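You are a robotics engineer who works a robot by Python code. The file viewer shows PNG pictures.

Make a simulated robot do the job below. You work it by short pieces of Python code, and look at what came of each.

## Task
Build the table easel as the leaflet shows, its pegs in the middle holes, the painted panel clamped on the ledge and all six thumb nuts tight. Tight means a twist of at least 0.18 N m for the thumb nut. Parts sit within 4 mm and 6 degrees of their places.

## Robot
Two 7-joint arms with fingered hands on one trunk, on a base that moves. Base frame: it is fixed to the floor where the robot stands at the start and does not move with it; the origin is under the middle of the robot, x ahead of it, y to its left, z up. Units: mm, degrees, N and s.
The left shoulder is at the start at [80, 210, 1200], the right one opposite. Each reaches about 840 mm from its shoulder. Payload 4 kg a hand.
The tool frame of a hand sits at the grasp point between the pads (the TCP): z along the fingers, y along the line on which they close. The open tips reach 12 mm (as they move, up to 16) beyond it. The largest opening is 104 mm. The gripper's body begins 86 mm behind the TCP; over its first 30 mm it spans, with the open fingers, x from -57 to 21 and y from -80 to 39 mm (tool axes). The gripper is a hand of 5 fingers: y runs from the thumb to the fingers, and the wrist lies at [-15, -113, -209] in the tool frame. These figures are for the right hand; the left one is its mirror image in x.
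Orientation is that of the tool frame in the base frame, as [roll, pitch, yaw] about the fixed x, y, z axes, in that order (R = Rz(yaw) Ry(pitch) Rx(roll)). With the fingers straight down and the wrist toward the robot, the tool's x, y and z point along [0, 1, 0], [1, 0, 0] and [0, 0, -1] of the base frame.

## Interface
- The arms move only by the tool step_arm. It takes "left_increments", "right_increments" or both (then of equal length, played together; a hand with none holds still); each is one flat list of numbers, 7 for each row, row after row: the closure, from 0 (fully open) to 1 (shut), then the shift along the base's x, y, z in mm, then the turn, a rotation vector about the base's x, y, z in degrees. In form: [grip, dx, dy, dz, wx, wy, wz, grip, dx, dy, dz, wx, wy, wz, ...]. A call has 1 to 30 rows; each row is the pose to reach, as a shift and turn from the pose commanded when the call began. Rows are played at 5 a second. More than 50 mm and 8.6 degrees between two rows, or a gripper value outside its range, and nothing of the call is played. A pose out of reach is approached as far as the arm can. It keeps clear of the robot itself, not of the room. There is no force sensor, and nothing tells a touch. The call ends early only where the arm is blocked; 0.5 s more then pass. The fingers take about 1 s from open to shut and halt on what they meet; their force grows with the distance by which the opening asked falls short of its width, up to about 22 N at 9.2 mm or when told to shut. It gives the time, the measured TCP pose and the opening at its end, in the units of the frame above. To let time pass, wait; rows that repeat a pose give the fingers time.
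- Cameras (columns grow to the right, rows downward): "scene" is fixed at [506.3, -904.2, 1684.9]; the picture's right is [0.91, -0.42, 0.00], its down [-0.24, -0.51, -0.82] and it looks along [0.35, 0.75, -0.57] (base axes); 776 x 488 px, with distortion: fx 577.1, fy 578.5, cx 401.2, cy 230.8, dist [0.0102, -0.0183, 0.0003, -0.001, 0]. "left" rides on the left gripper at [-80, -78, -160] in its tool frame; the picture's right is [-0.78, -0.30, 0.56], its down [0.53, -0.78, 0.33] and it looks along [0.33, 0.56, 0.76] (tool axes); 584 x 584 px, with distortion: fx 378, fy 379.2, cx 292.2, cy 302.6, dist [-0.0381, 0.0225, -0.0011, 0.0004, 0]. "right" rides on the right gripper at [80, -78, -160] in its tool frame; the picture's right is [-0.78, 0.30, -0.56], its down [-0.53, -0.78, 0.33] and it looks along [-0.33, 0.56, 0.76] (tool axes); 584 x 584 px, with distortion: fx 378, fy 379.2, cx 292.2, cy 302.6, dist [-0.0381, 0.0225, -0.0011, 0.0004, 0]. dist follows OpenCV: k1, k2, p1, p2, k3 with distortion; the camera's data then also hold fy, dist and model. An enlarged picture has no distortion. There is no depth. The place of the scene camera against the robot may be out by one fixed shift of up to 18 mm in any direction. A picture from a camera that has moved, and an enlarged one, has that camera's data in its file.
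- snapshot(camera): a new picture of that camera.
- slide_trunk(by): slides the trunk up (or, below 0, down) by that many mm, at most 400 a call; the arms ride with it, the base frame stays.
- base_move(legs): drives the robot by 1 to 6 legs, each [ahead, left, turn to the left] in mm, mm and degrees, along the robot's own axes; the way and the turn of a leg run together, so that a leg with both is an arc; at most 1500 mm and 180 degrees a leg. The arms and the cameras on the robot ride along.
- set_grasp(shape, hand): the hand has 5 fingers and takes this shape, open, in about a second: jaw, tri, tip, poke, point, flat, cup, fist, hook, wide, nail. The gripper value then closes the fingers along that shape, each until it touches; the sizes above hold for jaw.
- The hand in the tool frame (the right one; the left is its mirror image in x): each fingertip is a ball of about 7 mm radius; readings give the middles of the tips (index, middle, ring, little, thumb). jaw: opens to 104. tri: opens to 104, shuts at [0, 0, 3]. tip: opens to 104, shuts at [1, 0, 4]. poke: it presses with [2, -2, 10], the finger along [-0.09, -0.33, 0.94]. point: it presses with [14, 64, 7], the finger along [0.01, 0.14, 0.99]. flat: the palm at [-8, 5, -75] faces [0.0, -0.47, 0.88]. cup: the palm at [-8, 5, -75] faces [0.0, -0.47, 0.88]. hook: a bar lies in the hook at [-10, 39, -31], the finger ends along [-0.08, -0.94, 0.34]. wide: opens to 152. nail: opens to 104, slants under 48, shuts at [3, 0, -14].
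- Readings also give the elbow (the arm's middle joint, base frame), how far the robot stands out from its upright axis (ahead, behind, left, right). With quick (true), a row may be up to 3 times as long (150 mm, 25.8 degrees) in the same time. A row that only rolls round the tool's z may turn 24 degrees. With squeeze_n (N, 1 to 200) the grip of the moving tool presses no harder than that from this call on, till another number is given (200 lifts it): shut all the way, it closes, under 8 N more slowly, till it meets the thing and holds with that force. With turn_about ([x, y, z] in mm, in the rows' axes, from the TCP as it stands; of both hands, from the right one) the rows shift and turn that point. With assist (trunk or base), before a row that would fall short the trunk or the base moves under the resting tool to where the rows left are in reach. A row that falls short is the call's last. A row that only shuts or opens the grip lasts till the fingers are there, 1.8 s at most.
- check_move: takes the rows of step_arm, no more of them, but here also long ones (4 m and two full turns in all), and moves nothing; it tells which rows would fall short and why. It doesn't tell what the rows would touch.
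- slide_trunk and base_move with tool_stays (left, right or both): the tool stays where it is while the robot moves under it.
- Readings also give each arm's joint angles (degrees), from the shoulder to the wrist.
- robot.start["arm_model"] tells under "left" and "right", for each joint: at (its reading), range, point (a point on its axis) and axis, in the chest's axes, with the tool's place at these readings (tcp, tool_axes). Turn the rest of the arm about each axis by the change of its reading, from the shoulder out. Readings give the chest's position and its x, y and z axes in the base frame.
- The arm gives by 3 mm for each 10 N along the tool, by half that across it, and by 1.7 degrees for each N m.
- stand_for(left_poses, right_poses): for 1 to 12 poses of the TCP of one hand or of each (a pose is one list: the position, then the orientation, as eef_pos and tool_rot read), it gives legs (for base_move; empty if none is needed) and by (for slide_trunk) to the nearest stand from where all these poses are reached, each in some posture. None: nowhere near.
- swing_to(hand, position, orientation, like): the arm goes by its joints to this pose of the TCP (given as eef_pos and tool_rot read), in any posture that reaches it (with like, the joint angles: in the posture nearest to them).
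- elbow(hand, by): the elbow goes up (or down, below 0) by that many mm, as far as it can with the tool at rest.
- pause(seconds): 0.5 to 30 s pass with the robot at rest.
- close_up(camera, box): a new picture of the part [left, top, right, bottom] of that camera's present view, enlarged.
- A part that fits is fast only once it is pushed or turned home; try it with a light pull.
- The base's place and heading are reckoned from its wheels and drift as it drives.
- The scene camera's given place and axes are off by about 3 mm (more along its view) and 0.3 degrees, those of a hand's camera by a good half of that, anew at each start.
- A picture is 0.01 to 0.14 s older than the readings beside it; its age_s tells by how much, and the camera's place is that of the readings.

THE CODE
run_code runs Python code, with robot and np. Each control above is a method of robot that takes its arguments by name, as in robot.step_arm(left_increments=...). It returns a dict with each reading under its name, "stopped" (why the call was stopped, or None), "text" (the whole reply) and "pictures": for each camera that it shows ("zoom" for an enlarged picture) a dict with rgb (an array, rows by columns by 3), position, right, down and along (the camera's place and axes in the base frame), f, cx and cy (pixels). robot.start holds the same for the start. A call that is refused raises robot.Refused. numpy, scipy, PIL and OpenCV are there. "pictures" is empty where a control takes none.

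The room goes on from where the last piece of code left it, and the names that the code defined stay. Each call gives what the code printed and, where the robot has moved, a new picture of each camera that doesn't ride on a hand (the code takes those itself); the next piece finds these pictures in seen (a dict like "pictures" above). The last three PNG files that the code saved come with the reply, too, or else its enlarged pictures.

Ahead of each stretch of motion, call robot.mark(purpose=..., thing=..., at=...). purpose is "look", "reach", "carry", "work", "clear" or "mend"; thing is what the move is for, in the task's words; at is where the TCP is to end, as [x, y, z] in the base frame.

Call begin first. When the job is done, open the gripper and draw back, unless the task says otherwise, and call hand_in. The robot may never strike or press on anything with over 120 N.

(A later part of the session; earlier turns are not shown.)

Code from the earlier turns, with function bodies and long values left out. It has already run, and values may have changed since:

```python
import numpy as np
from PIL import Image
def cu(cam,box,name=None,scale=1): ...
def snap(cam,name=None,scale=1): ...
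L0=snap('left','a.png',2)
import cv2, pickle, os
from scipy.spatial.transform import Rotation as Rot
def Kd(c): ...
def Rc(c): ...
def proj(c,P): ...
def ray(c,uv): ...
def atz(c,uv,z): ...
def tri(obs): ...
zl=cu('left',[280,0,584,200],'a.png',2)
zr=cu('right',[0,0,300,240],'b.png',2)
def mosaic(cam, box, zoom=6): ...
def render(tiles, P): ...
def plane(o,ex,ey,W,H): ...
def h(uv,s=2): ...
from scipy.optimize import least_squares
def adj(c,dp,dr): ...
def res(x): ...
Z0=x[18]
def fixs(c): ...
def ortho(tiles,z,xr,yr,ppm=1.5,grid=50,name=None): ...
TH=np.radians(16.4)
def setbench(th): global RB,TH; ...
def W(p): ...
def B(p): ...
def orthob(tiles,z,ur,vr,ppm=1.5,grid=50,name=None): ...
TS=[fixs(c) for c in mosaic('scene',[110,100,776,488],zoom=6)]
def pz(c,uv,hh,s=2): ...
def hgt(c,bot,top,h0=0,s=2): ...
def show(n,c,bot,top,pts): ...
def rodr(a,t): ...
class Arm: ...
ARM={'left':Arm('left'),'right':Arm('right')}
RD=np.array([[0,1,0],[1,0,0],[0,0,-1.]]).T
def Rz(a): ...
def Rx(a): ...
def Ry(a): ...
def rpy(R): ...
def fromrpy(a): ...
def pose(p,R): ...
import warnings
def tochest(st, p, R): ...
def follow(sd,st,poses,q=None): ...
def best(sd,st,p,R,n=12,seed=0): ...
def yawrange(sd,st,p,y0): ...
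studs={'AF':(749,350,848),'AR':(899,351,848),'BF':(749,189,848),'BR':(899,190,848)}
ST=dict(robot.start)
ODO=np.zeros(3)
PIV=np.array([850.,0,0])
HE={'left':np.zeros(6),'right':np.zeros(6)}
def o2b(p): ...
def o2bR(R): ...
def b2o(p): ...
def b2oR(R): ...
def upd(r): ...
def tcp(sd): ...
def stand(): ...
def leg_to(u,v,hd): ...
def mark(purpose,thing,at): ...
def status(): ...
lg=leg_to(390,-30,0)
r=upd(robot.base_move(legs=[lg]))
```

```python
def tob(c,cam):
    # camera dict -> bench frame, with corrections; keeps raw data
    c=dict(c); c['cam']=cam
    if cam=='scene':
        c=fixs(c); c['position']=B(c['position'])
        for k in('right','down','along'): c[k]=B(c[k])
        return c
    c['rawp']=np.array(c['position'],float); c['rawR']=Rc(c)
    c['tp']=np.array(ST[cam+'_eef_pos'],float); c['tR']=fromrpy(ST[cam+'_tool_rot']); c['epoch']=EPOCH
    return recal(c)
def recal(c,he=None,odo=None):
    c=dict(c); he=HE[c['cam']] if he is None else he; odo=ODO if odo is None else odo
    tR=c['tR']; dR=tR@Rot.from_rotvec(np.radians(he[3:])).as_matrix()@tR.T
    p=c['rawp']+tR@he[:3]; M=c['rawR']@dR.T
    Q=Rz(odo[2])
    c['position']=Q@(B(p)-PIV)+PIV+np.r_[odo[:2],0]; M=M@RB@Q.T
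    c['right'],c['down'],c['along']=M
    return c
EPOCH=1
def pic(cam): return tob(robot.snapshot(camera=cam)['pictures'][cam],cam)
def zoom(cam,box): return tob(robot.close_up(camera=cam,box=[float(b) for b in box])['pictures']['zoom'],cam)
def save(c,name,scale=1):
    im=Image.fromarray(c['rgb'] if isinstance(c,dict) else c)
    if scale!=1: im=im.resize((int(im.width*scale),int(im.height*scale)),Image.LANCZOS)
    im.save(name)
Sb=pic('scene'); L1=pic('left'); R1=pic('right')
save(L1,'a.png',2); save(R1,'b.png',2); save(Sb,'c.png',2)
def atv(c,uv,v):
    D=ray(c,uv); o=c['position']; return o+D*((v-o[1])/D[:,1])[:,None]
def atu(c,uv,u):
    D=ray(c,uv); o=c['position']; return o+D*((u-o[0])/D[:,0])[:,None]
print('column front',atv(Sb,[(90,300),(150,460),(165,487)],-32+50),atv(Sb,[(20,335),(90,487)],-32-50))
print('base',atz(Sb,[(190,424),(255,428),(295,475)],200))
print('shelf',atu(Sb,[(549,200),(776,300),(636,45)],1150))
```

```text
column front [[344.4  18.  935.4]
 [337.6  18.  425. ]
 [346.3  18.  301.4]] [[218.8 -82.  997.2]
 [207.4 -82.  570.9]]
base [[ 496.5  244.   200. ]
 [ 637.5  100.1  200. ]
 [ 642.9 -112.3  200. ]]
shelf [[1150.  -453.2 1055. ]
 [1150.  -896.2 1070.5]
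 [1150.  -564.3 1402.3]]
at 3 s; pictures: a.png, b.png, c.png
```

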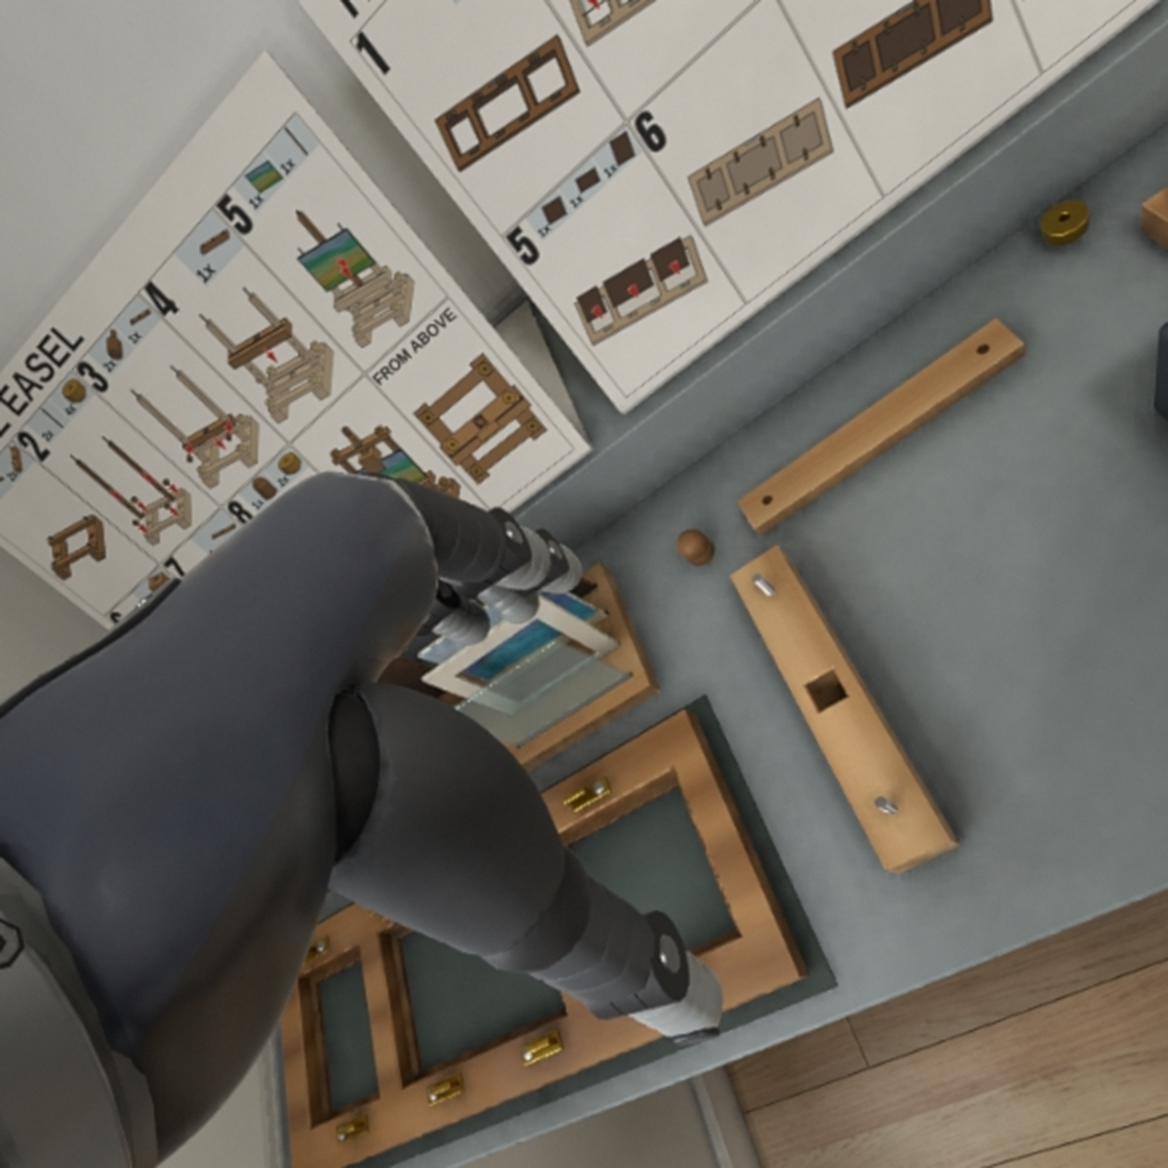

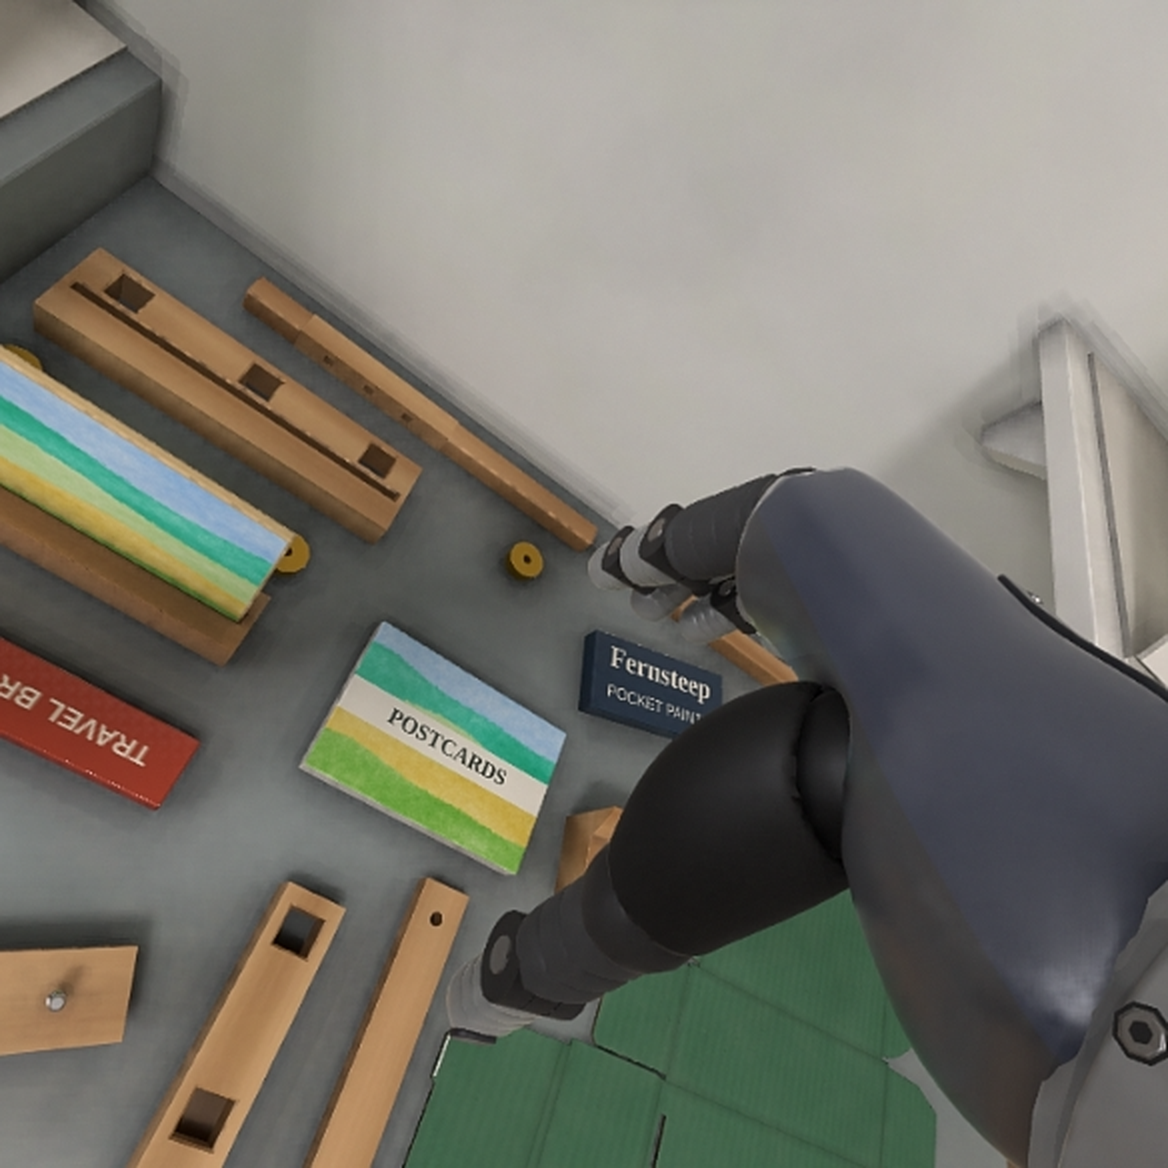

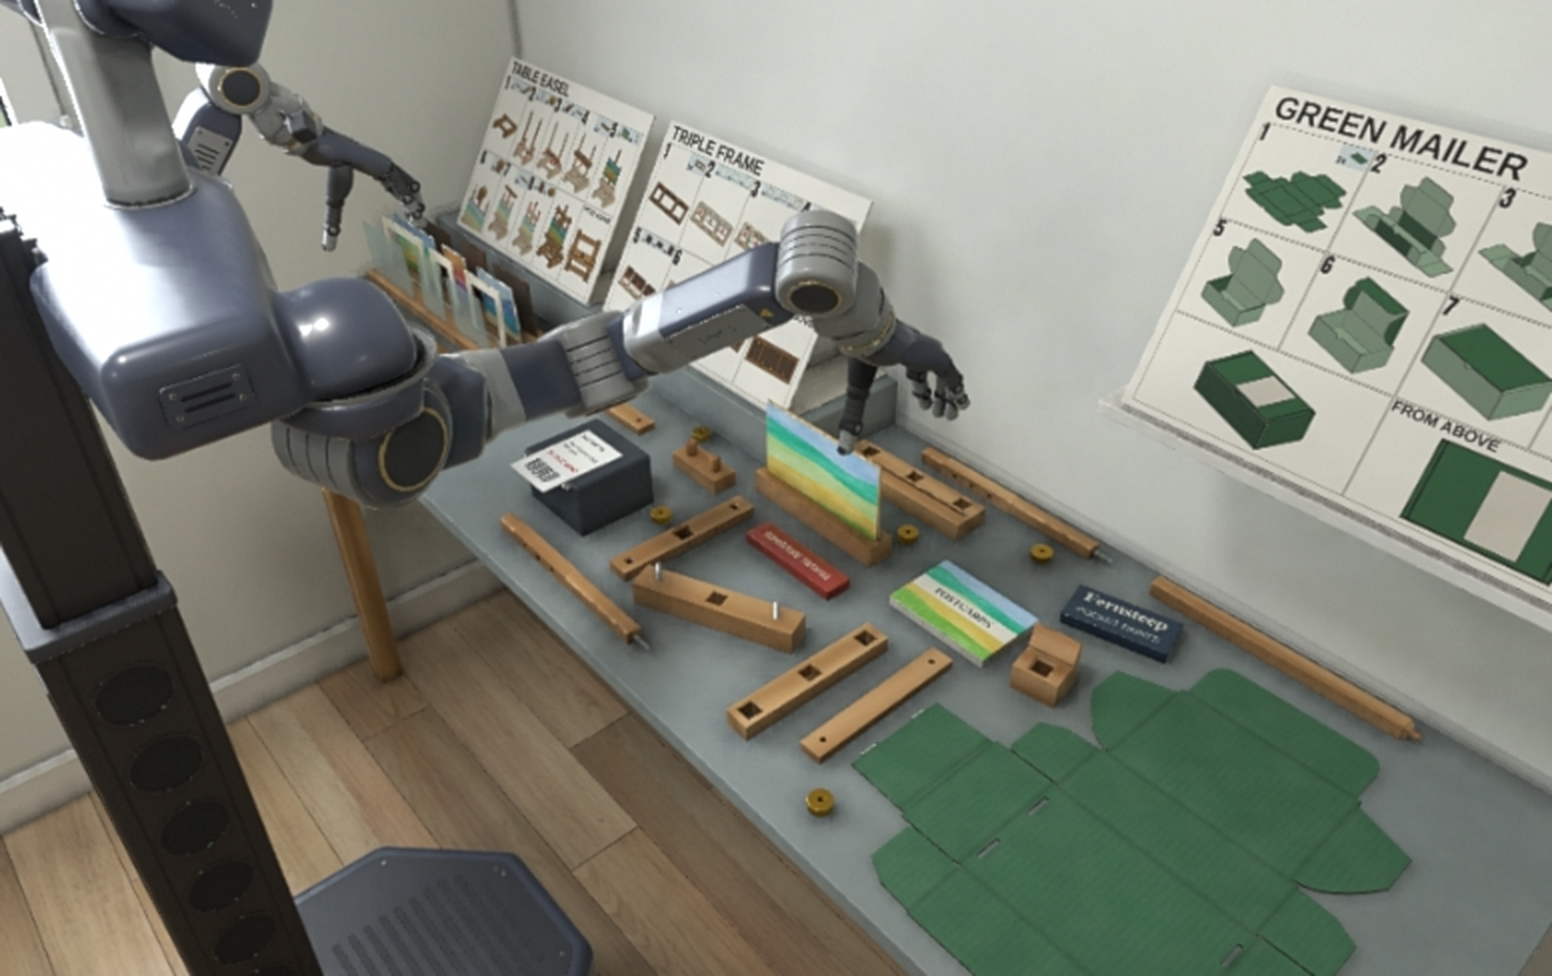

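```python
lib=r'''
from scipy.ndimage import map_coordinates
class Part:
    def __init__(s,name,kind,p,yaw=0,R=None):
        s.name=name;s.kind=kind;s.p=np.array(p,float);s.R=Rz(yaw) if R is None else np.array(R)
    def copy(s): return Part(s.name,s.kind,s.p.copy(),R=s.R.copy())
    def w(s,l): return np.array(l,float)@s.R.T+s.p
    def yaw(s): return np.degrees(np.arctan2(s.R[1,0],s.R[0,0]))
    def __repr__(s): return '%s p=%s yaw=%.2f zaxis=%s'%(s.name,np.round(s.p,2).tolist(),s.yaw(),np.round(np.degrees(s.R[:,2]),1).tolist()[:2] if s.R[2,2]>0.9 else np.round(s.R[:,2],3).tolist())
def geo(kind,D=None):
    d=(D or DIM)[kind]; G=dict(box=[],cyl=[],circ=[],rect=[],seg=[],occ=[])
    def box(x0,x1,y0,y1,z0,z1): G['box'].append((np.array([x0,y0,z0],float),np.array([x1,y1,z1],float)))
    def cyl(c,ax,r,L,caps=(0,1)): G['cyl'].append((np.array(c,float),np.array(ax,float),r,L,caps))
    def circ(c,n,r): G['circ'].append((np.array(c,float),np.array(n,float),r))
    def rect(c,n,a,b,fit=False): G['rect'].append((np.array(c,float),np.array(n,float),np.array(a,float),np.array(b,float),fit))
    Z=[0,0,1]
    if kind=='foot':
        box(-d['L']/2,d['L']/2,-d['W']/2,d['W']/2,0,d['H'])
        for s in(-1,1): cyl([s*d['S']/2,0,d['H']+1],Z,d['r'],d['T']-3,())
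        rect([0,0,d['H']],Z,[d['M']/2,0,0],[0,d['M']/2,0])
    elif kind=='bar':
        box(-d['W']/2,d['W']/2,-d['L']/2,d['L']/2,0,d['H'])
        for s in(-1,1): circ([0,s*d['S']/2,d['H']],Z,d['r'])
    elif kind in('rail','top'):
        box(-d['W']/2,d['W']/2,-d['L']/2,d['L']/2,0,d['H'])
        for s,m in((-1,d['M']),(0,d['C']),(1,d['M'])): rect([0,s*d['S']/2,d['H']],Z,[m/2,0,0],[0,m/2,0])
    elif kind=='ledge':   # origin under the hole line
        box(-d['F'],d['K'],-d['L']/2,d['L']/2,0,d['H'])
        for s,m in((-1,d['M']),(0,d['C']),(1,d['M'])): rect([0,s*d['S']/2,d['H']],Z,[m/2,0,0],[0,m/2,0])
        rect([-d['G'],0,d['H']],Z,[d['GW']/2,0,0],[0,d['GL']/2,0],True)
    elif kind=='up':      # origin at bottom end, z along, holes face -x
        w=d['W']/2
        box(-w,w,-w,w,0,d['L'])
        cyl([0,0,d['L']+2],Z,d['r'],d['T']-3,(1,))
        for k in(-1,0,1): rect([-w,0,d['h']+k*d['dh']],[-1,0,0],[0,d['M']/2,0],[0,0,d['M']/2],True)
    elif kind=='mast':
        w=d['W']/2
        box(-w,w,-w,w,0,d['L']); cyl([0,0,d['L']+d['N']],Z,d['r'],d['T'],(1,))
    elif kind=='nut':
        cyl([0,0,d['H0']],Z,d['r'],d['H']-d['H0'],(0,1)); circ([0,0,d['H']],Z,d['rh'])
    elif kind=='peg':     # origin at the shoulder, head along +z
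        cyl([0,0,0],Z,d['r'],d['H']-1,(0,1)); cyl([0,0,-d['T']+1],Z,d['rp'],d['T']-1,(0,))
    elif kind=='fin':
        cyl([0,0,0],Z,d['r'],d['H'],(0,))
    elif kind=='clamp':   # as assembled, origin at hole centre on the underside of the block
        box(-d['F'],d['K'],-d['W']/2,d['W']/2,0,d['H'])
        rect([0,0,0],[0,0,-1],[d['M']/2,0,0],[0,d['M']/2,0]); rect([0,0,d['H']],Z,[d['M']/2,0,0],[0,d['M']/2,0])
    else:
        box(-d['W']/2,d['W']/2,-d['L']/2,d['L']/2,0,d['H'])
    return G
def perp(a):
    b=np.cross(a,[1,0,0]) if abs(a[0])<0.9 else np.cross(a,[0,1,0]); b/=np.linalg.norm(b); return b,np.cross(a,b)
def samples(kind,cl,D=None,allr=False,dens=1):
    # local sample points, tangents, facing flag, silhouette flag ; cl = camera place in local axes
    G=geo(kind,D); G0=geo(kind,DIM0); P=[];T=[];V=[];S=[]
    def seg(a,b,n,vis,sil):
        t=(np.arange(n)+0.5)/n; t=0.04+0.92*t if dens==1 else t
        P.append(a+t[:,None]*(b-a)); T.append(np.tile((b-a)/np.linalg.norm(b-a),(n,1))); V.append(np.full(n,vis)); S.append(np.full(n,sil))
    for (lo,hi),(l0,h0) in zip(G['box'],G0['box']):
        for ax in range(3):
            i,j=[k for k in range(3) if k!=ax]; n=int(np.clip((h0[ax]-l0[ax])/4,5,30))*dens
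            for si in(0,1):
                for sj in(0,1):
                    a=lo.copy(); a[i]=(lo,hi)[si][i]; a[j]=(lo,hi)[sj][j]; b=a.copy(); b[ax]=hi[ax]
                    f1=(cl[i]-a[i])*(2*si-1)>0; f2=(cl[j]-a[j])*(2*sj-1)>0
                    seg(a,b,n,f1 or f2,f1!=f2)
    def ring(c,ax,r,visf,sil):
        e1,e2=perp(ax); n=24*dens; t=np.arange(n)*2*np.pi/n; dd=np.cos(t)[:,None]*e1+np.sin(t)[:,None]*e2
        P.append(c+r*dd); T.append(np.cross(ax,dd)); V.append(visf(dd)); S.append(np.full(n,sil))
    for c,ax,r,L,caps in G['cyl']:
        v=cl-c; v=v-ax*(v@ax); dist=np.linalg.norm(v); v=v/dist; e=np.cross(ax,v)
        ca=min(r/dist,1); sa=np.sqrt(1-ca*ca)
        for s in(-1,1):
            o=r*(ca*v+s*sa*e); seg(c+o,c+o+ax*L,8*dens,dist>r*3,False)
        for k in caps:
            cc=c+ax*L*k; f=((cl-cc)@ax)*(2*k-1)>0
            ring(cc,ax,r,lambda dd:(dd@v>ca)|f,False)
    for c,n,r in G['circ']: ring(c,n,r,lambda dd:np.full(len(dd),(cl-c)@n>0),False)
    for c,n,a,b,fit in G['rect']:
        if not(fit or allr): continue
        cs=[c+a+b,c-a+b,c-a-b,c+a-b]
        for k in range(4): seg(cs[k],cs[(k+1)%4],3*dens if not allr else 6*dens,(cl-c)@n>0,False)
    return np.concatenate(P),np.concatenate(T),np.concatenate(V).astype(bool),np.concatenate(S).astype(bool)
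def occluded(Pw,o,parts,me=None):
    occ=np.zeros(len(Pw),bool)
    for q in parts:
        G=geo(q.kind); bx=list(G['box'])
        for c,ax,r,L,caps in G['cyl']:
            if q is me or (me is not None and q.name==me.name): continue
            e=c+ax*L; rr=r*(1-abs(ax)); bx.append((np.minimum(c,e)-rr,np.maximum(c,e)+rr))
        own=me is not None and q.name==me.name
        A=(Pw-q.p)@q.R; O=(o-q.p)@q.R; Dd=O-A; Dd[np.abs(Dd)<1e-9]=1e-9
        m=0.3 if own else -1.0
        for lo,hi in bx:
            t1=(lo+m-A)/Dd; t2=(hi-m-A)/Dd
            tn=np.minimum(t1,t2).max(1); tf=np.maximum(t1,t2).min(1)
            ln=np.linalg.norm(Dd,axis=1)
            occ|=(tf>np.maximum(tn,0))&(tn<1)&(tf*ln>(0.5 if own else 3.5))
    return occ
def prep(c):
    if 'fl' not in c:
        I=cv2.GaussianBlur(c['rgb'].astype(np.float32),(0,0),0.8)
        c['fl']=I
        s=I.sum(2)+30; c['wood']=((I[...,0]-I[...,2])/s>0.085)&(I[...,0]>I[...,1])
    return c
def match(c,part,win,others,mask=None,needwood=True):
    prep(c); cl=(c['position']-part.p)@part.R
    P,T,V,S=samples(part.kind,cl); Pw=part.w(P)
    dep=(Pw-c['position'])@c['along']
    uv=proj(c,Pw); t2=proj(c,Pw+0.5*T@part.R.T)-uv; ln=np.linalg.norm(t2,axis=1)+1e-9; t2/=ln[:,None]; n2=np.c_[-t2[:,1],t2[:,0]]
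    ppm=c['f']/np.maximum(dep,1); H,Wd=c['rgb'].shape[:2]
    ok=V&(dep>30)&(uv[:,0]>5)&(uv[:,1]>5)&(uv[:,0]<Wd-6)&(uv[:,1]<H-6)&(ln/0.5/ppm>0.2)
    ok&=(np.linalg.norm(Pw-c['position'],axis=1)<dep*1.7)
    if not ok.any(): return None
    idx=np.where(ok)[0]; idx=idx[~occluded(Pw[idx],c['position'],[part]+[q for q in others if q.name!=part.name],part)]
    if 'mask' in c and len(idx): idx=idx[~c['mask'][uv[idx,1].astype(int),uv[idx,0].astype(int)]]
    if not len(idx): return None
    wpx=np.maximum(win*ppm[idx],2.0); n=int(np.ceil(wpx.max()))+2; st=0.5; s=np.arange(-n,n+st/2,st)
    prof=0
    for k in(-2,-1,0,1,2):
        X=uv[idx,None,:]+s[None,:,None]*n2[idx,None,:]+k*0.8*t2[idx,None,:]
        prof=prof+cv2.remap(c['fl'],X[...,0].astype(np.float32),X[...,1].astype(np.float32),cv2.INTER_LINEAR,borderMode=cv2.BORDER_REPLICATE)/5
    f=np.stack([prof.mean(2),(prof[...,0]-prof[...,2])*1.3],2)
    g=np.zeros(prof.shape[:2]); g[:,1:-1]=np.linalg.norm(f[:,2:]-f[:,:-2],axis=2)
    pk=np.zeros_like(g,bool); pk[:,2:-2]=(g[:,2:-2]>=g[:,1:-3])&(g[:,2:-2]>g[:,3:-1])
    sc=np.minimum(g,14)**0.8*(1+g/100)*pk*np.exp(-0.5*(s[None]/(wpx[:,None]*0.6))**2)*(np.abs(s[None])<=wpx[:,None])
    j=sc.argmax(1); r=np.arange(len(idx)); j=np.clip(j,2,len(s)-3)
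    a,b,d=g[r,j-1],g[r,j],g[r,j+1]; off=s[j]+st*0.5*(a-d)/(a-2*b+d-1e-9)
    good=(sc[r,j]>0)&(b>2.5)
    m=uv[idx]+off[:,None]*n2[idx]
    if needwood and part.kind in WOOD:
        wd=np.zeros(len(idx),bool)
        for sg in(-2.5,2.5):
            X=(m+sg*n2[idx]); X=np.nan_to_num(X); wd|=c['wood'][X[:,1].clip(0,H-1).astype(int),X[:,0].clip(0,Wd-1).astype(int)]
        good&=wd
    if not good.any(): return None
    sig=np.sqrt((0.35*ppm[idx]*0.5)**2+0.35**2)*np.maximum(1,np.sqrt(10/np.maximum(b,1)))
    return dict(idx=idx[good],m=m[good],n=n2[idx][good],sig=sig[good],ppm=ppm[idx][good],cl=cl,P=P[idx[good]])
def moved(part,x):
    q=part.copy(); q.p=part.p+x[:3]; q.R=Rot.from_rotvec(np.radians(x[3:6])).as_matrix()@part.R; return q
def fit(part,cams,dof='xyr',wins=(5,3,1.5,1,0.8),others=None,prior=None,verbose=True,pivot=None):
    ix={'x':0,'y':1,'z':2,'a':3,'b':4,'r':5}; sel=[ix[k] for k in dof]
    others=list(WORLD.values()) if others is None else others
    pr=np.array([20,20,20,10,10,10.]) if prior is None else np.array(prior,float)
    x=np.zeros(6)
    def mv(x):
        q=moved(part,x)
        if pivot is not None: q.p=q.p+part.w(pivot)+x[:3]-q.w(pivot)
        return q
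    for w in wins:
        cur=mv(x); M=[(c,match(c,cur,w,others)) for c in cams]; M=[(c,m) for c,m in M if m]
        if not M: print('no match',part.name); return part
        def f(y):
            z=np.zeros(6); z[sel]=y; q=mv(z); out=[]
            for c,m in M:
                e=((proj(c,q.w(m['P']))-m['m'])*m['n']).sum(1)/m['sig']; k=max(1.5,w*1.2)
                out.append(np.sign(e)*k*np.sqrt(np.log1p((e/k)**2))*c.get('wt',1))
            return np.concatenate(out+[y/pr[sel]])
        s=least_squares(f,x[sel],diff_step=None,x_scale=1.0); x[sel]=s.x
    q=mv(x)
    if verbose:
        rs=[(len(m['idx']),round(float(np.median(np.abs(((proj(c,q.w(m['P']))-m['m'])*m['n']).sum(1)/m['ppm']))),2)) for c,m in M]
        print(q,'d',x.round(2).tolist(),'sd',np.sqrt(np.diag(np.linalg.inv(s.jac.T@s.jac))).round(2).tolist(),rs)
    return q
def overlay(c,parts,name=None,scale=2,crop=None,others=None,pts=None,col=(255,0,255)):
    im=cv2.resize(c['rgb'],None,fx=scale,fy=scale,interpolation=cv2.INTER_CUBIC)
    others=list(WORLD.values()) if others is None else others
    for part in parts:
        cl=(c['position']-part.p)@part.R; P,T,V,S=samples(part.kind,cl,allr=True,dens=2); Pw=part.w(P[V])
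        dep=(Pw-c['position'])@c['along']; Pw=Pw[(dep>30)&(np.linalg.norm(Pw-c['position'],axis=1)<dep*1.7)]
        if not len(Pw): continue
        Pw=Pw[~occluded(Pw,c['position'],[part]+[q for q in others if q.name!=part.name],part)]
        for u in (proj(c,Pw)+0.5)*scale-0.5 if len(Pw) else []:
            if abs(u).max()<1e4: cv2.circle(im,(int(u[0]*16),int(u[1]*16)),18,col,-1,cv2.LINE_AA,4)
    if pts is not None:
        for u in (proj(c,pts)+0.5)*scale-0.5: cv2.drawMarker(im,(int(round(u[0])),int(round(u[1]))),(0,255,0),cv2.MARKER_CROSS,14,1)
    if crop: im=im[crop[1]:crop[3],crop[0]:crop[2]]
    if name: Image.fromarray(im).save(name)
    return im
def zoomat(cam,P,half=None,zf=None,ref=None):
    # close up round the 3D points P
    ref=ref or pic(cam); uv=proj(ref,P); Wd,H=(776,488) if cam=='scene' else (584,584)
    lo,hi=uv.min(0),uv.max(0); c=(lo+hi)/2
    z=zf or min(6,Wd/(hi[0]-lo[0]+1e-6)/1.15,H/(hi[1]-lo[1]+1e-6)/1.15); z=max(z,1.01)
    w,hh=Wd/z,H/z; x=min(max(c[0]-w/2,0),Wd-w); y=min(max(c[1]-hh/2,0),H-hh)
    return zoom(cam,[x,y,x+w,y+hh])
'''
exec(lib)
import copy
DIM=dict(foot=dict(L=200.5,W=35.5,H=29,S=149.5,r=3,T=25,M=20),bar=dict(L=197,W=27.4,H=11,S=161,r=3.8),
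 rail=dict(L=197,W=31.8,H=20,S=161,M=20.5,C=20),top=dict(L=197,W=31.4,H=13.4,S=161,M=11.3,C=22.5),
 ledge=dict(L=213,F=37.5,K=16,H=24,S=161,M=19.5,C=19.5,G=14,GW=5,GL=204),up=dict(W=17,L=277,r=3,T=28,h=92,dh=28,M=6.5),
 mast=dict(W=17,L=295,N=6,r=4,T=10),nut=dict(r=12.8,H=15,H0=4,rh=3.2),peg=dict(r=6.5,H=20,rp=3,T=12),fin=dict(r=10,H=16),
 clamp=dict(W=51,F=21,K=16,H=31,M=23.5),printer=dict(W=107,L=118,H=75),holder=dict(W=36,L=215,H=30),panel=dict(W=4,L=200,H=125),
 pegblock=dict(W=36,L=90,H=20),brush=dict(W=35,L=147,H=14),cards=dict(W=97,L=140,H=14),paints=dict(W=58,L=120,H=16))
DIM0=copy.deepcopy(DIM)
WOOD={'foot','bar','rail','top','ledge','up','mast','holder','pegblock','clamp','peg','fin','nut'}
WORLD={}
def add(n,k,p,yaw=0,R=None): WORLD[n]=Part(n,k,p,yaw,R)
z=Z0
add('footA','foot',[823.9,349.3,z],0.1); add('footB','foot',[811,-225.1,z],-66.4)
add('bar1','bar',[972.2,243.5,z],1.3); add('bar2','bar',[852.1,-442.8,z],91.4)
add('rail','rail',[818.3,-373.2,z],89.5); add('top','top',[866,-88.1,z],90.2); add('ledge','ledge',[1153,-202.3,z],1.2)
RL=Rx(90)   # local z -> -v
add('up1','up',[718.3,86,z+8.5],R=RL); add('up2','up',[1220.5,-159,z+8.5],R=RL); add('mast','mast',[1222,-525,z+8.5],R=RL)
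for i,p in enumerate([(718.5,-498.9),(868.1,-37.4),(1019.6,77.8),(1072.6,-269.7),(1166.3,-402.2),(1078,-112)]): add('nut%d'%(i+1),'nut',[*p,z])
add('holder','holder',[1018.8,-169.5,z],0); add('panel','panel',[1018.5,-169.5,z+10],0); add('pegblock','pegblock',[972,10,z],0.5)
add('peg1','peg',[973,36,z+20]); add('peg2','peg',[973,-13.5,z+20]); add('printer','printer',[829.5,61,z],0)
add('brush','brush',[941,-214,z]); add('cards','cards',[1023,-408,z]); add('paints','paints',[1141,-535,z],14)
add('clamp','clamp',[998,-535.4,z+31],R=Rz(13)@Ry(180)); add('fin','fin',[970,383,z])
overlay(L1,WORLD.values(),'a.png'); overlay(R1,WORLD.values(),'b.png'); 
overlay(zoom('scene',[240,180,560,400]),WORLD.values(),'c.png');
```

```text
at 3 s; pictures: a.png, b.png, c.png
```

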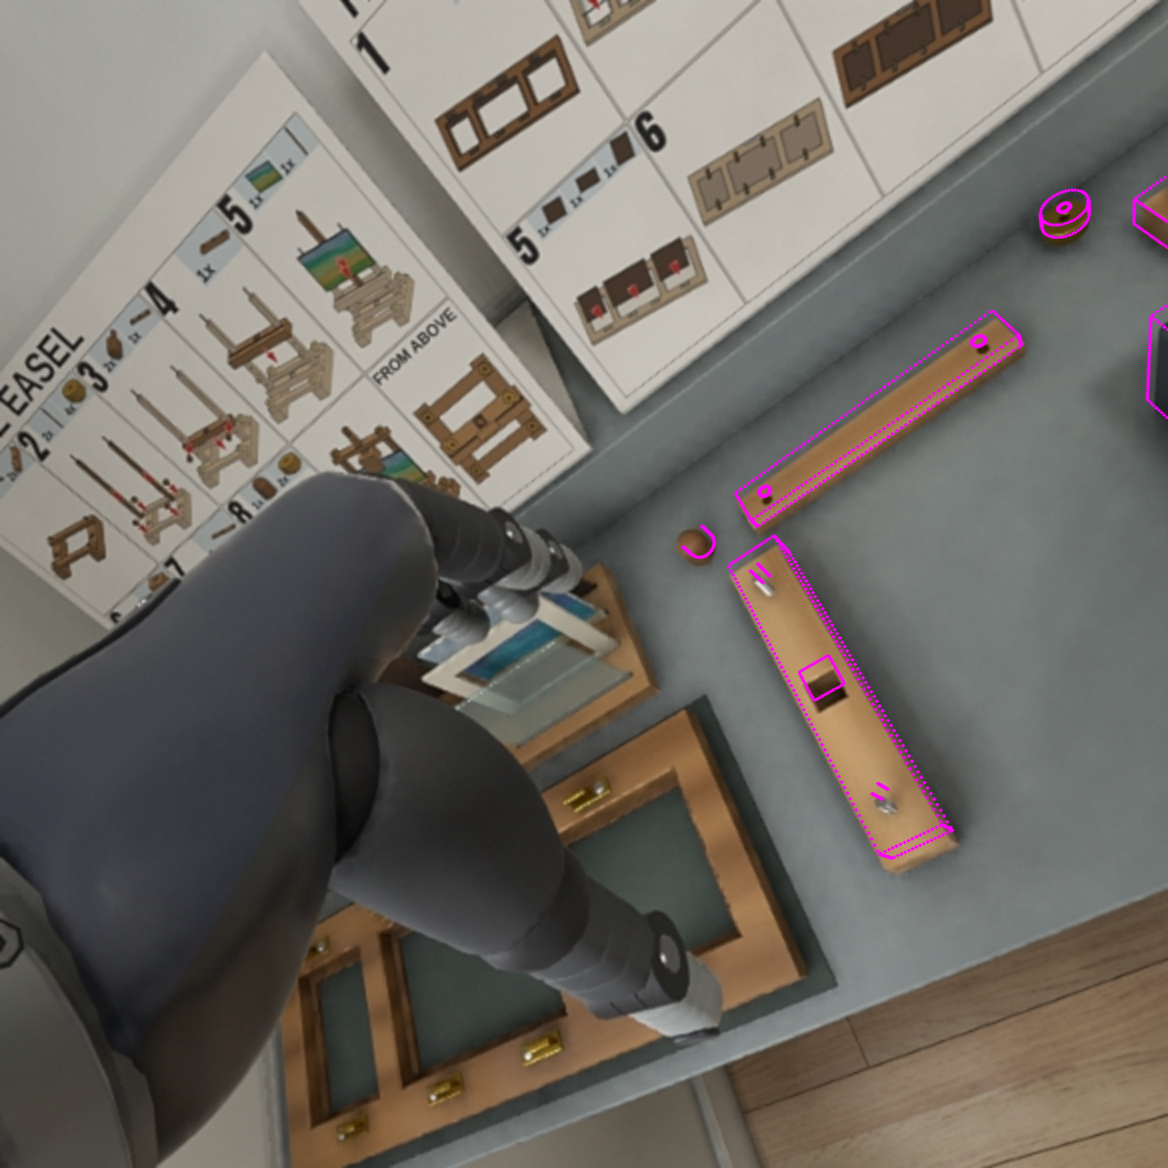

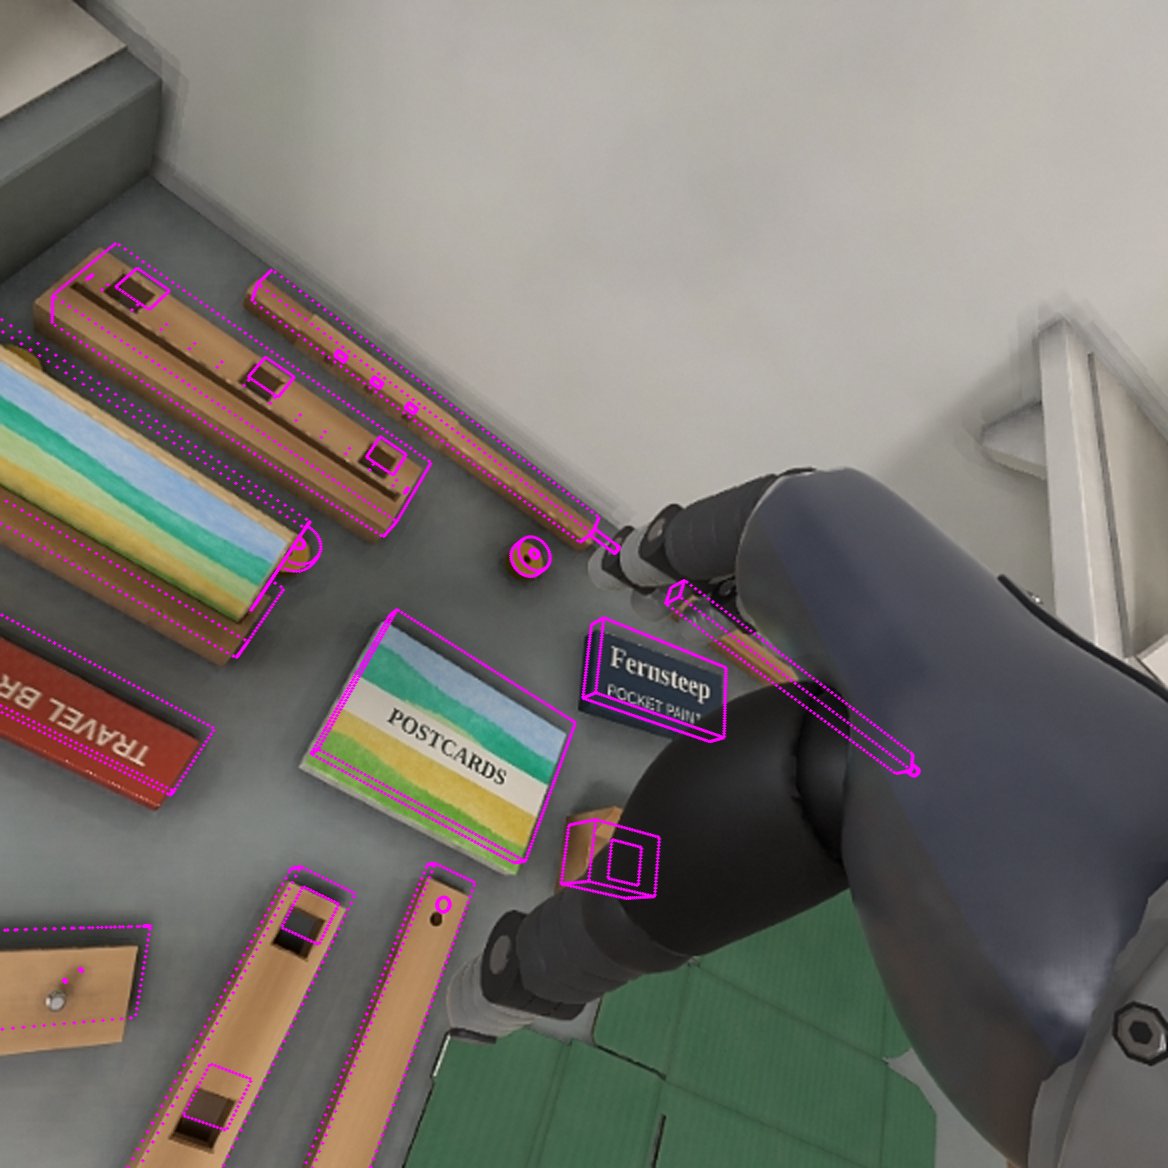

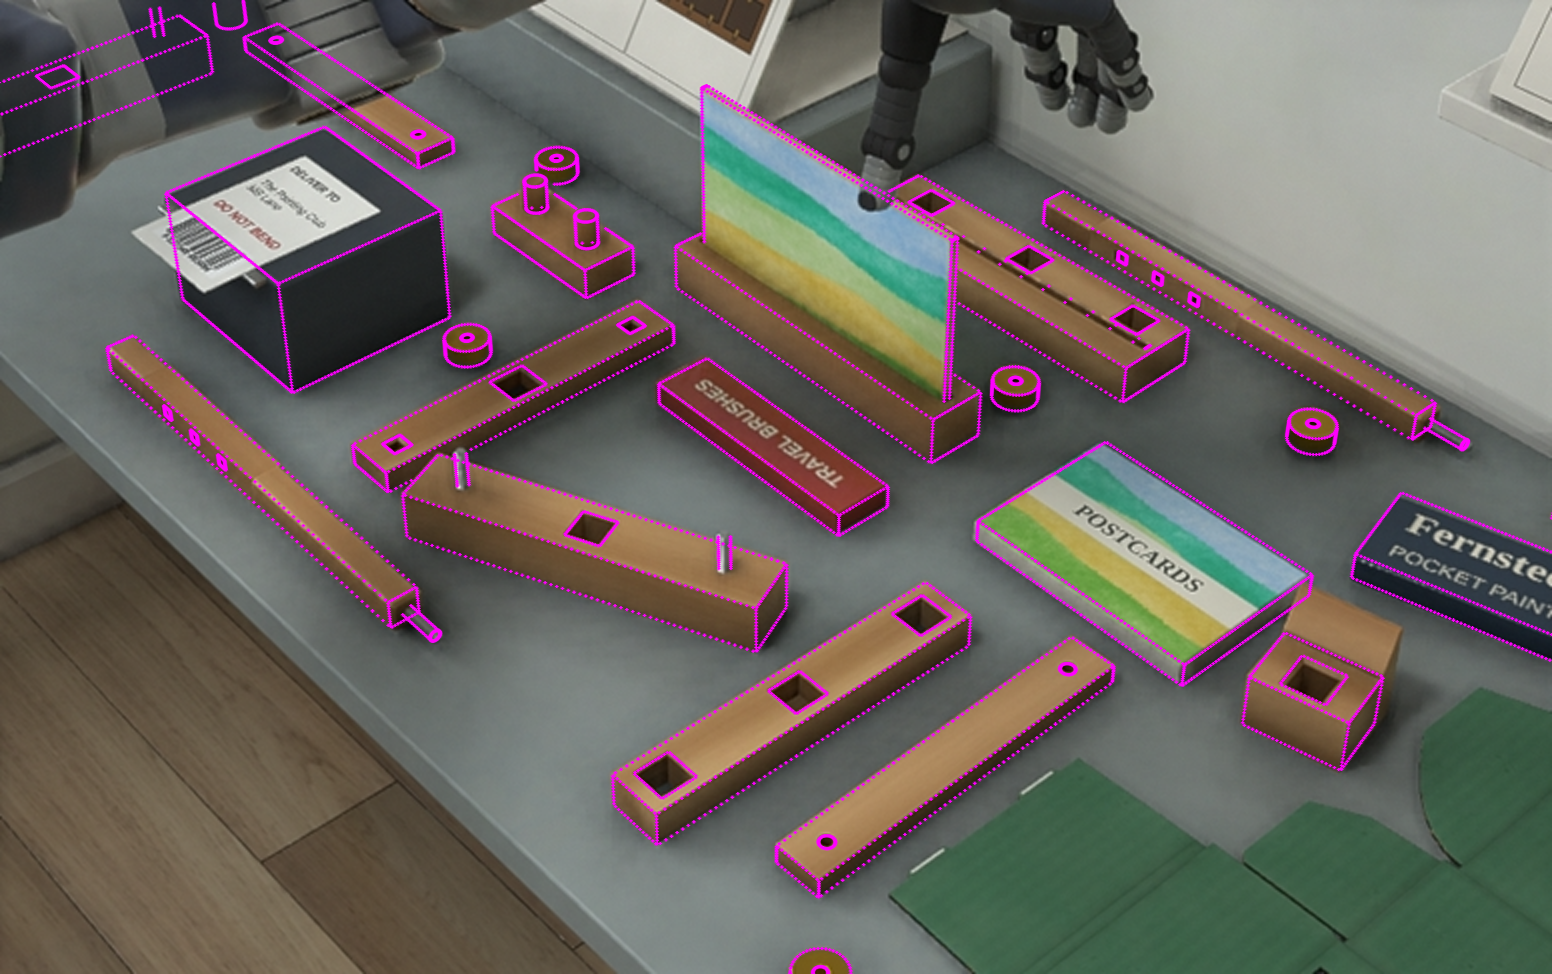

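```python
lib2=r'''
PALM=np.array([(366,280),(383,236),(425,228),(584,335),(584,584),(525,584),(415,445),(400,342),(372,322)],float)
THUMB=np.array([(410,336),(424,442),(345,484),(290,512),(228,526),(218,495),(248,452),(300,422),(306,385),(348,346)],float)
FING=np.array([(400,230),(325,250),(288,275),(292,300),(345,328),(385,330)],float)
def addmask(c,opened=False):
    if c['cam']=='scene': return c
    H,Wd=c['rgb'].shape[:2]; m=np.zeros((H,Wd),np.uint8)
    for P in ([PALM,THUMB,FING] if opened else [PALM]):
        P=P.copy()
        if c['cam']=='left': P[:,0]=584-P[:,0]
        if 'dist' not in c:
            n=cv2.undistortPoints(P.reshape(-1,1,2),np.array([[378,0,292.2],[0,379.2,302.6],[0,0,1.]]),np.array([-0.0381,0.0225,-0.0011,0.0004,0])).reshape(-1,2)
            P=n*c['f']+[c['cx'],c['cy']]
        cv2.fillPoly(m,[P.round().astype(np.int32)],1)
    c['mask']=m>0; return c
def tiles(cam,box,zf,opened=False):
    return [addmask(tob(c,cam),opened) for c in mosaic(cam,box,zf)]
class BA:
    # views: list of dict(cams=[...],parts={name:key of pose block}) ; X: dict of parameter blocks
    def __init__(s): s.X={};s.P={};s.X0={};s.views=[];s.parts={};s.dof={}
    def par(s,k,x,sig,x0=None): s.X[k]=np.array(x,float).ravel().copy(); s.P[k]=np.ones(len(s.X[k]))*sig; s.X0[k]=s.X[k].copy() if x0 is None else np.ones(len(s.X[k]))*x0
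    def cam(s,c,vi):
        X=s.X
        if c['cam']=='scene': return adj(c,X['sc'][:3],X['sc'][3:])
        return recal(c,X['he'+c['cam']]+X['v%d'%vi],X['odo%d'%c['epoch']])
    def camkeys(s,c,vi): return ['sc'] if c['cam']=='scene' else ['he'+c['cam'],'v%d'%vi,'odo%d'%c['epoch']]
    def part(s,k):
        q=moved(s.parts[k],s.X['p'+k]); q.p[2]+=s.X['z'][0]; return q
    def dims(s,kind):
        D=dict(DIM); D[kind]=dict(zip(DIM[kind].keys(),s.X['d'+kind])); return D
    def addpart(s,k,part,sig=(20,20,0,0,0,10)):
        s.parts[k]=part.copy(); s.par('p'+k,np.zeros(6),np.array(sig,float))
        if 'd'+part.kind not in s.X: s.par('d'+part.kind,list(DIM[part.kind].values()),1.0)
    def addview(s,cams,keys,noise=(0.3,0.3,0.3,0.08,0.08,0.08)):
        vi=len(s.views); s.views.append((cams,keys)); s.par('v%d'%vi,np.zeros(6),np.array(noise))
    def step(s,win,iters=2,frozen=()):
        for k in s.X:
            if k[0]=='d': DIM[k[1:]].update(s.dims(k[1:])[k[1:]])
        M=[]
        for vi,(cams,keys) in enumerate(s.views):
            ps=[s.part(k) for k in keys]
            for c in cams:
                prep(c); cc=s.cam(c,vi)
                for k,q in zip(keys,ps):
                    m=match(cc,q,win,ps)
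                    if m and len(m['idx'])>5: M.append((vi,c,k,m))
        off={};n=0
        for k in s.X: off[k]=n; n+=len(s.X[k])
        for it in range(iters):
            Hm=np.zeros((n,n)); g=np.zeros(n); stat={}
            for vi,c,k,m in M:
                kind=s.parts[k].kind
                def lp(): return samples(kind,m['cl'],s.dims(kind))[0][m['idx']]
                def rs(cc,Pw): return ((proj(cc,Pw)-m['m'])*m['n']).sum(1)/m['sig']
                Lp=lp(); cc=s.cam(c,vi); q=s.part(k); Pw=q.w(Lp); e=rs(cc,Pw); J=[];I=[]
                for key in s.camkeys(c,vi)+['p'+k,'z','d'+kind]:
                    for i in range(len(s.X[key])):
                        if s.P[key][i]==0 or key in frozen or (key[0]=='d' and 'dims' in frozen): continue
                        s.X[key][i]+=0.01
                        if key[0]=='d': e2=rs(cc,q.w(lp()))
                        elif key[0] in'pz': e2=rs(cc,s.part(k).w(Lp))
                        else: e2=rs(s.cam(c,vi),Pw)
                        s.X[key][i]-=0.01; J.append((e2-e)/0.01); I.append(off[key]+i)
                stat.setdefault(vi,[]).append(np.abs(e*m['sig']/m['ppm']))
                if not J: continue
                J=np.array(J).T; kk=max(1.5,win*1.2); w=0.2/(1+(e/kk)**2)
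                Hm[np.ix_(I,I)]+=J.T@(J*w[:,None]); g[I]+=J.T@(w*e)
            for k in s.X:
                for i in range(len(s.X[k])):
                    j=off[k]+i
                    if s.P[k][i]==0 or k in frozen or (k[0]=='d' and 'dims' in frozen): Hm[j,j]+=1e9
                    else: Hm[j,j]+=1/s.P[k][i]**2; g[j]+=(s.X[k][i]-s.X0[k][i])/s.P[k][i]**2
            C=np.linalg.inv(Hm); dx=-C@g
            for k in s.X: s.X[k]+=dx[off[k]:off[k]+len(s.X[k])]
        s.sd={k:np.sqrt(np.diag(C)[off[k]:off[k]+len(s.X[k])]) for k in s.X}
        print(win,{vi:(sum(map(len,v)),round(float(np.median(np.concatenate(v))),2)) for vi,v in stat.items()})
    def report(s,pre=('sc','he','odo','z','v')):
        for k in s.X:
            if k.startswith(pre): print(k,s.X[k].round(2).tolist(),'+-',s.sd[k].round(2).tolist())
'''
exec(lib2)
import time
def old(c,cam):
    c=dict(c); c['cam']=cam; c['rawp']=np.array(c['position'],float); c['rawR']=Rc(c); c['tp']=np.array(robot.start[cam+'_eef_pos']); c['tR']=fromrpy(robot.start[cam+'_tool_rot']); c['epoch']=0
    return addmask(recal(c,np.zeros(6),np.zeros(3)),True)
def sb(c):
    c=dict(c); c['cam']='scene'; c['position']=B(c['position'])
    for k in('right','down','along'): c[k]=B(c[k])
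    return c
TSb=[sb(c) for c in TS]
ba=BA(); ba.par('sc',np.zeros(6),np.array([5,5,5,.2,.2,.2])); ba.par('z',[0],5)
for sd in('left','right'): ba.par('he'+sd,np.zeros(6),np.array([1.7]*3+[.17]*3))
ba.par('odo0',np.zeros(3),0); ba.par('odo1',[8,-3,0.3],np.array([10,10,1]))
for k,q in WORLD.items(): ba.addpart(k,q,(5,5,0,0,0,3 if q.kind not in('nut','peg','fin') else 0))
keys=list(WORLD)
ba.addview(TSb,keys); ba.addview([old(zl,'left'),old(L0,'left')],keys); ba.addview([old(zr,'right')],keys)
TL1=tiles('left',[330,80,584,450],3,True); TR1=tiles('right',[0,110,330,584],3,True)
ba.addview(TL1,keys); ba.addview(TR1,keys)
t=time.time()
allp=['p'+k for k in keys]
for w in(6,4,2.5): ba.step(w,1,frozen=allp+['dims','sc'])
ba.report(); print(time.time()-t)
```

```text
6 {0: (5401, 0.48), 1: (2199, 1.07), 2: (878, 0.67), 3: (1184, 1.24), 4: (1799, 0.69)}
4 {0: (5399, 0.44), 1: (2159, 0.79), 2: (871, 0.63), 3: (1180, 0.64), 4: (1782, 0.61)}
2.5 {0: (5364, 0.42), 1: (2079, 0.73), 2: (861, 0.61), 3: (1157, 0.35), 4: (1735, 0.61)}
sc [0.0, 0.0, 0.0, 0.0, 0.0, 0.0] +- [0.0, 0.0, 0.0, 0.0, 0.0, 0.0]
z [-0.42] +- [0.01]
heleft [2.62, -1.98, 0.46, -0.04, -0.23, 0.05] +- [0.39, 0.33, 0.34, 0.06, 0.06, 0.06]
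heright [0.9, 0.75, 3.18, -0.2, -0.03, -0.04] +- [0.37, 0.33, 0.28, 0.06, 0.06, 0.06]
odo0 [0.0, 0.0, 0.0] +- [0.0, 0.0, 0.0]
odo1 [8.61, -2.13, -0.25] +- [0.38, 0.41, 0.05]
v0 [0.0, 0.0, 0.0, 0.0, 0.0, 0.0] +- [0.3, 0.3, 0.3, 0.08, 0.08, 0.08]
v1 [-0.04, -0.28, -0.71, -0.0, -0.07, 0.05] +- [0.28, 0.28, 0.26, 0.06, 0.06, 0.06]
v2 [0.15, 0.24, 0.22, 0.06, 0.05, 0.13] +- [0.28, 0.28, 0.26, 0.06, 0.06, 0.06]
v3 [0.12, 0.22, 0.73, -0.01, 0.02, -0.04] +- [0.28, 0.29, 0.26, 0.06, 0.06, 0.06]
v4 [-0.12, -0.22, -0.12, -0.11, -0.06, -0.13] +- [0.28, 0.29, 0.26, 0.06, 0.06, 0.06]
4.563591957092285
at 3 s; pictures: 112_zoom.png, 113_zoom.png, 114_zoom.png
```

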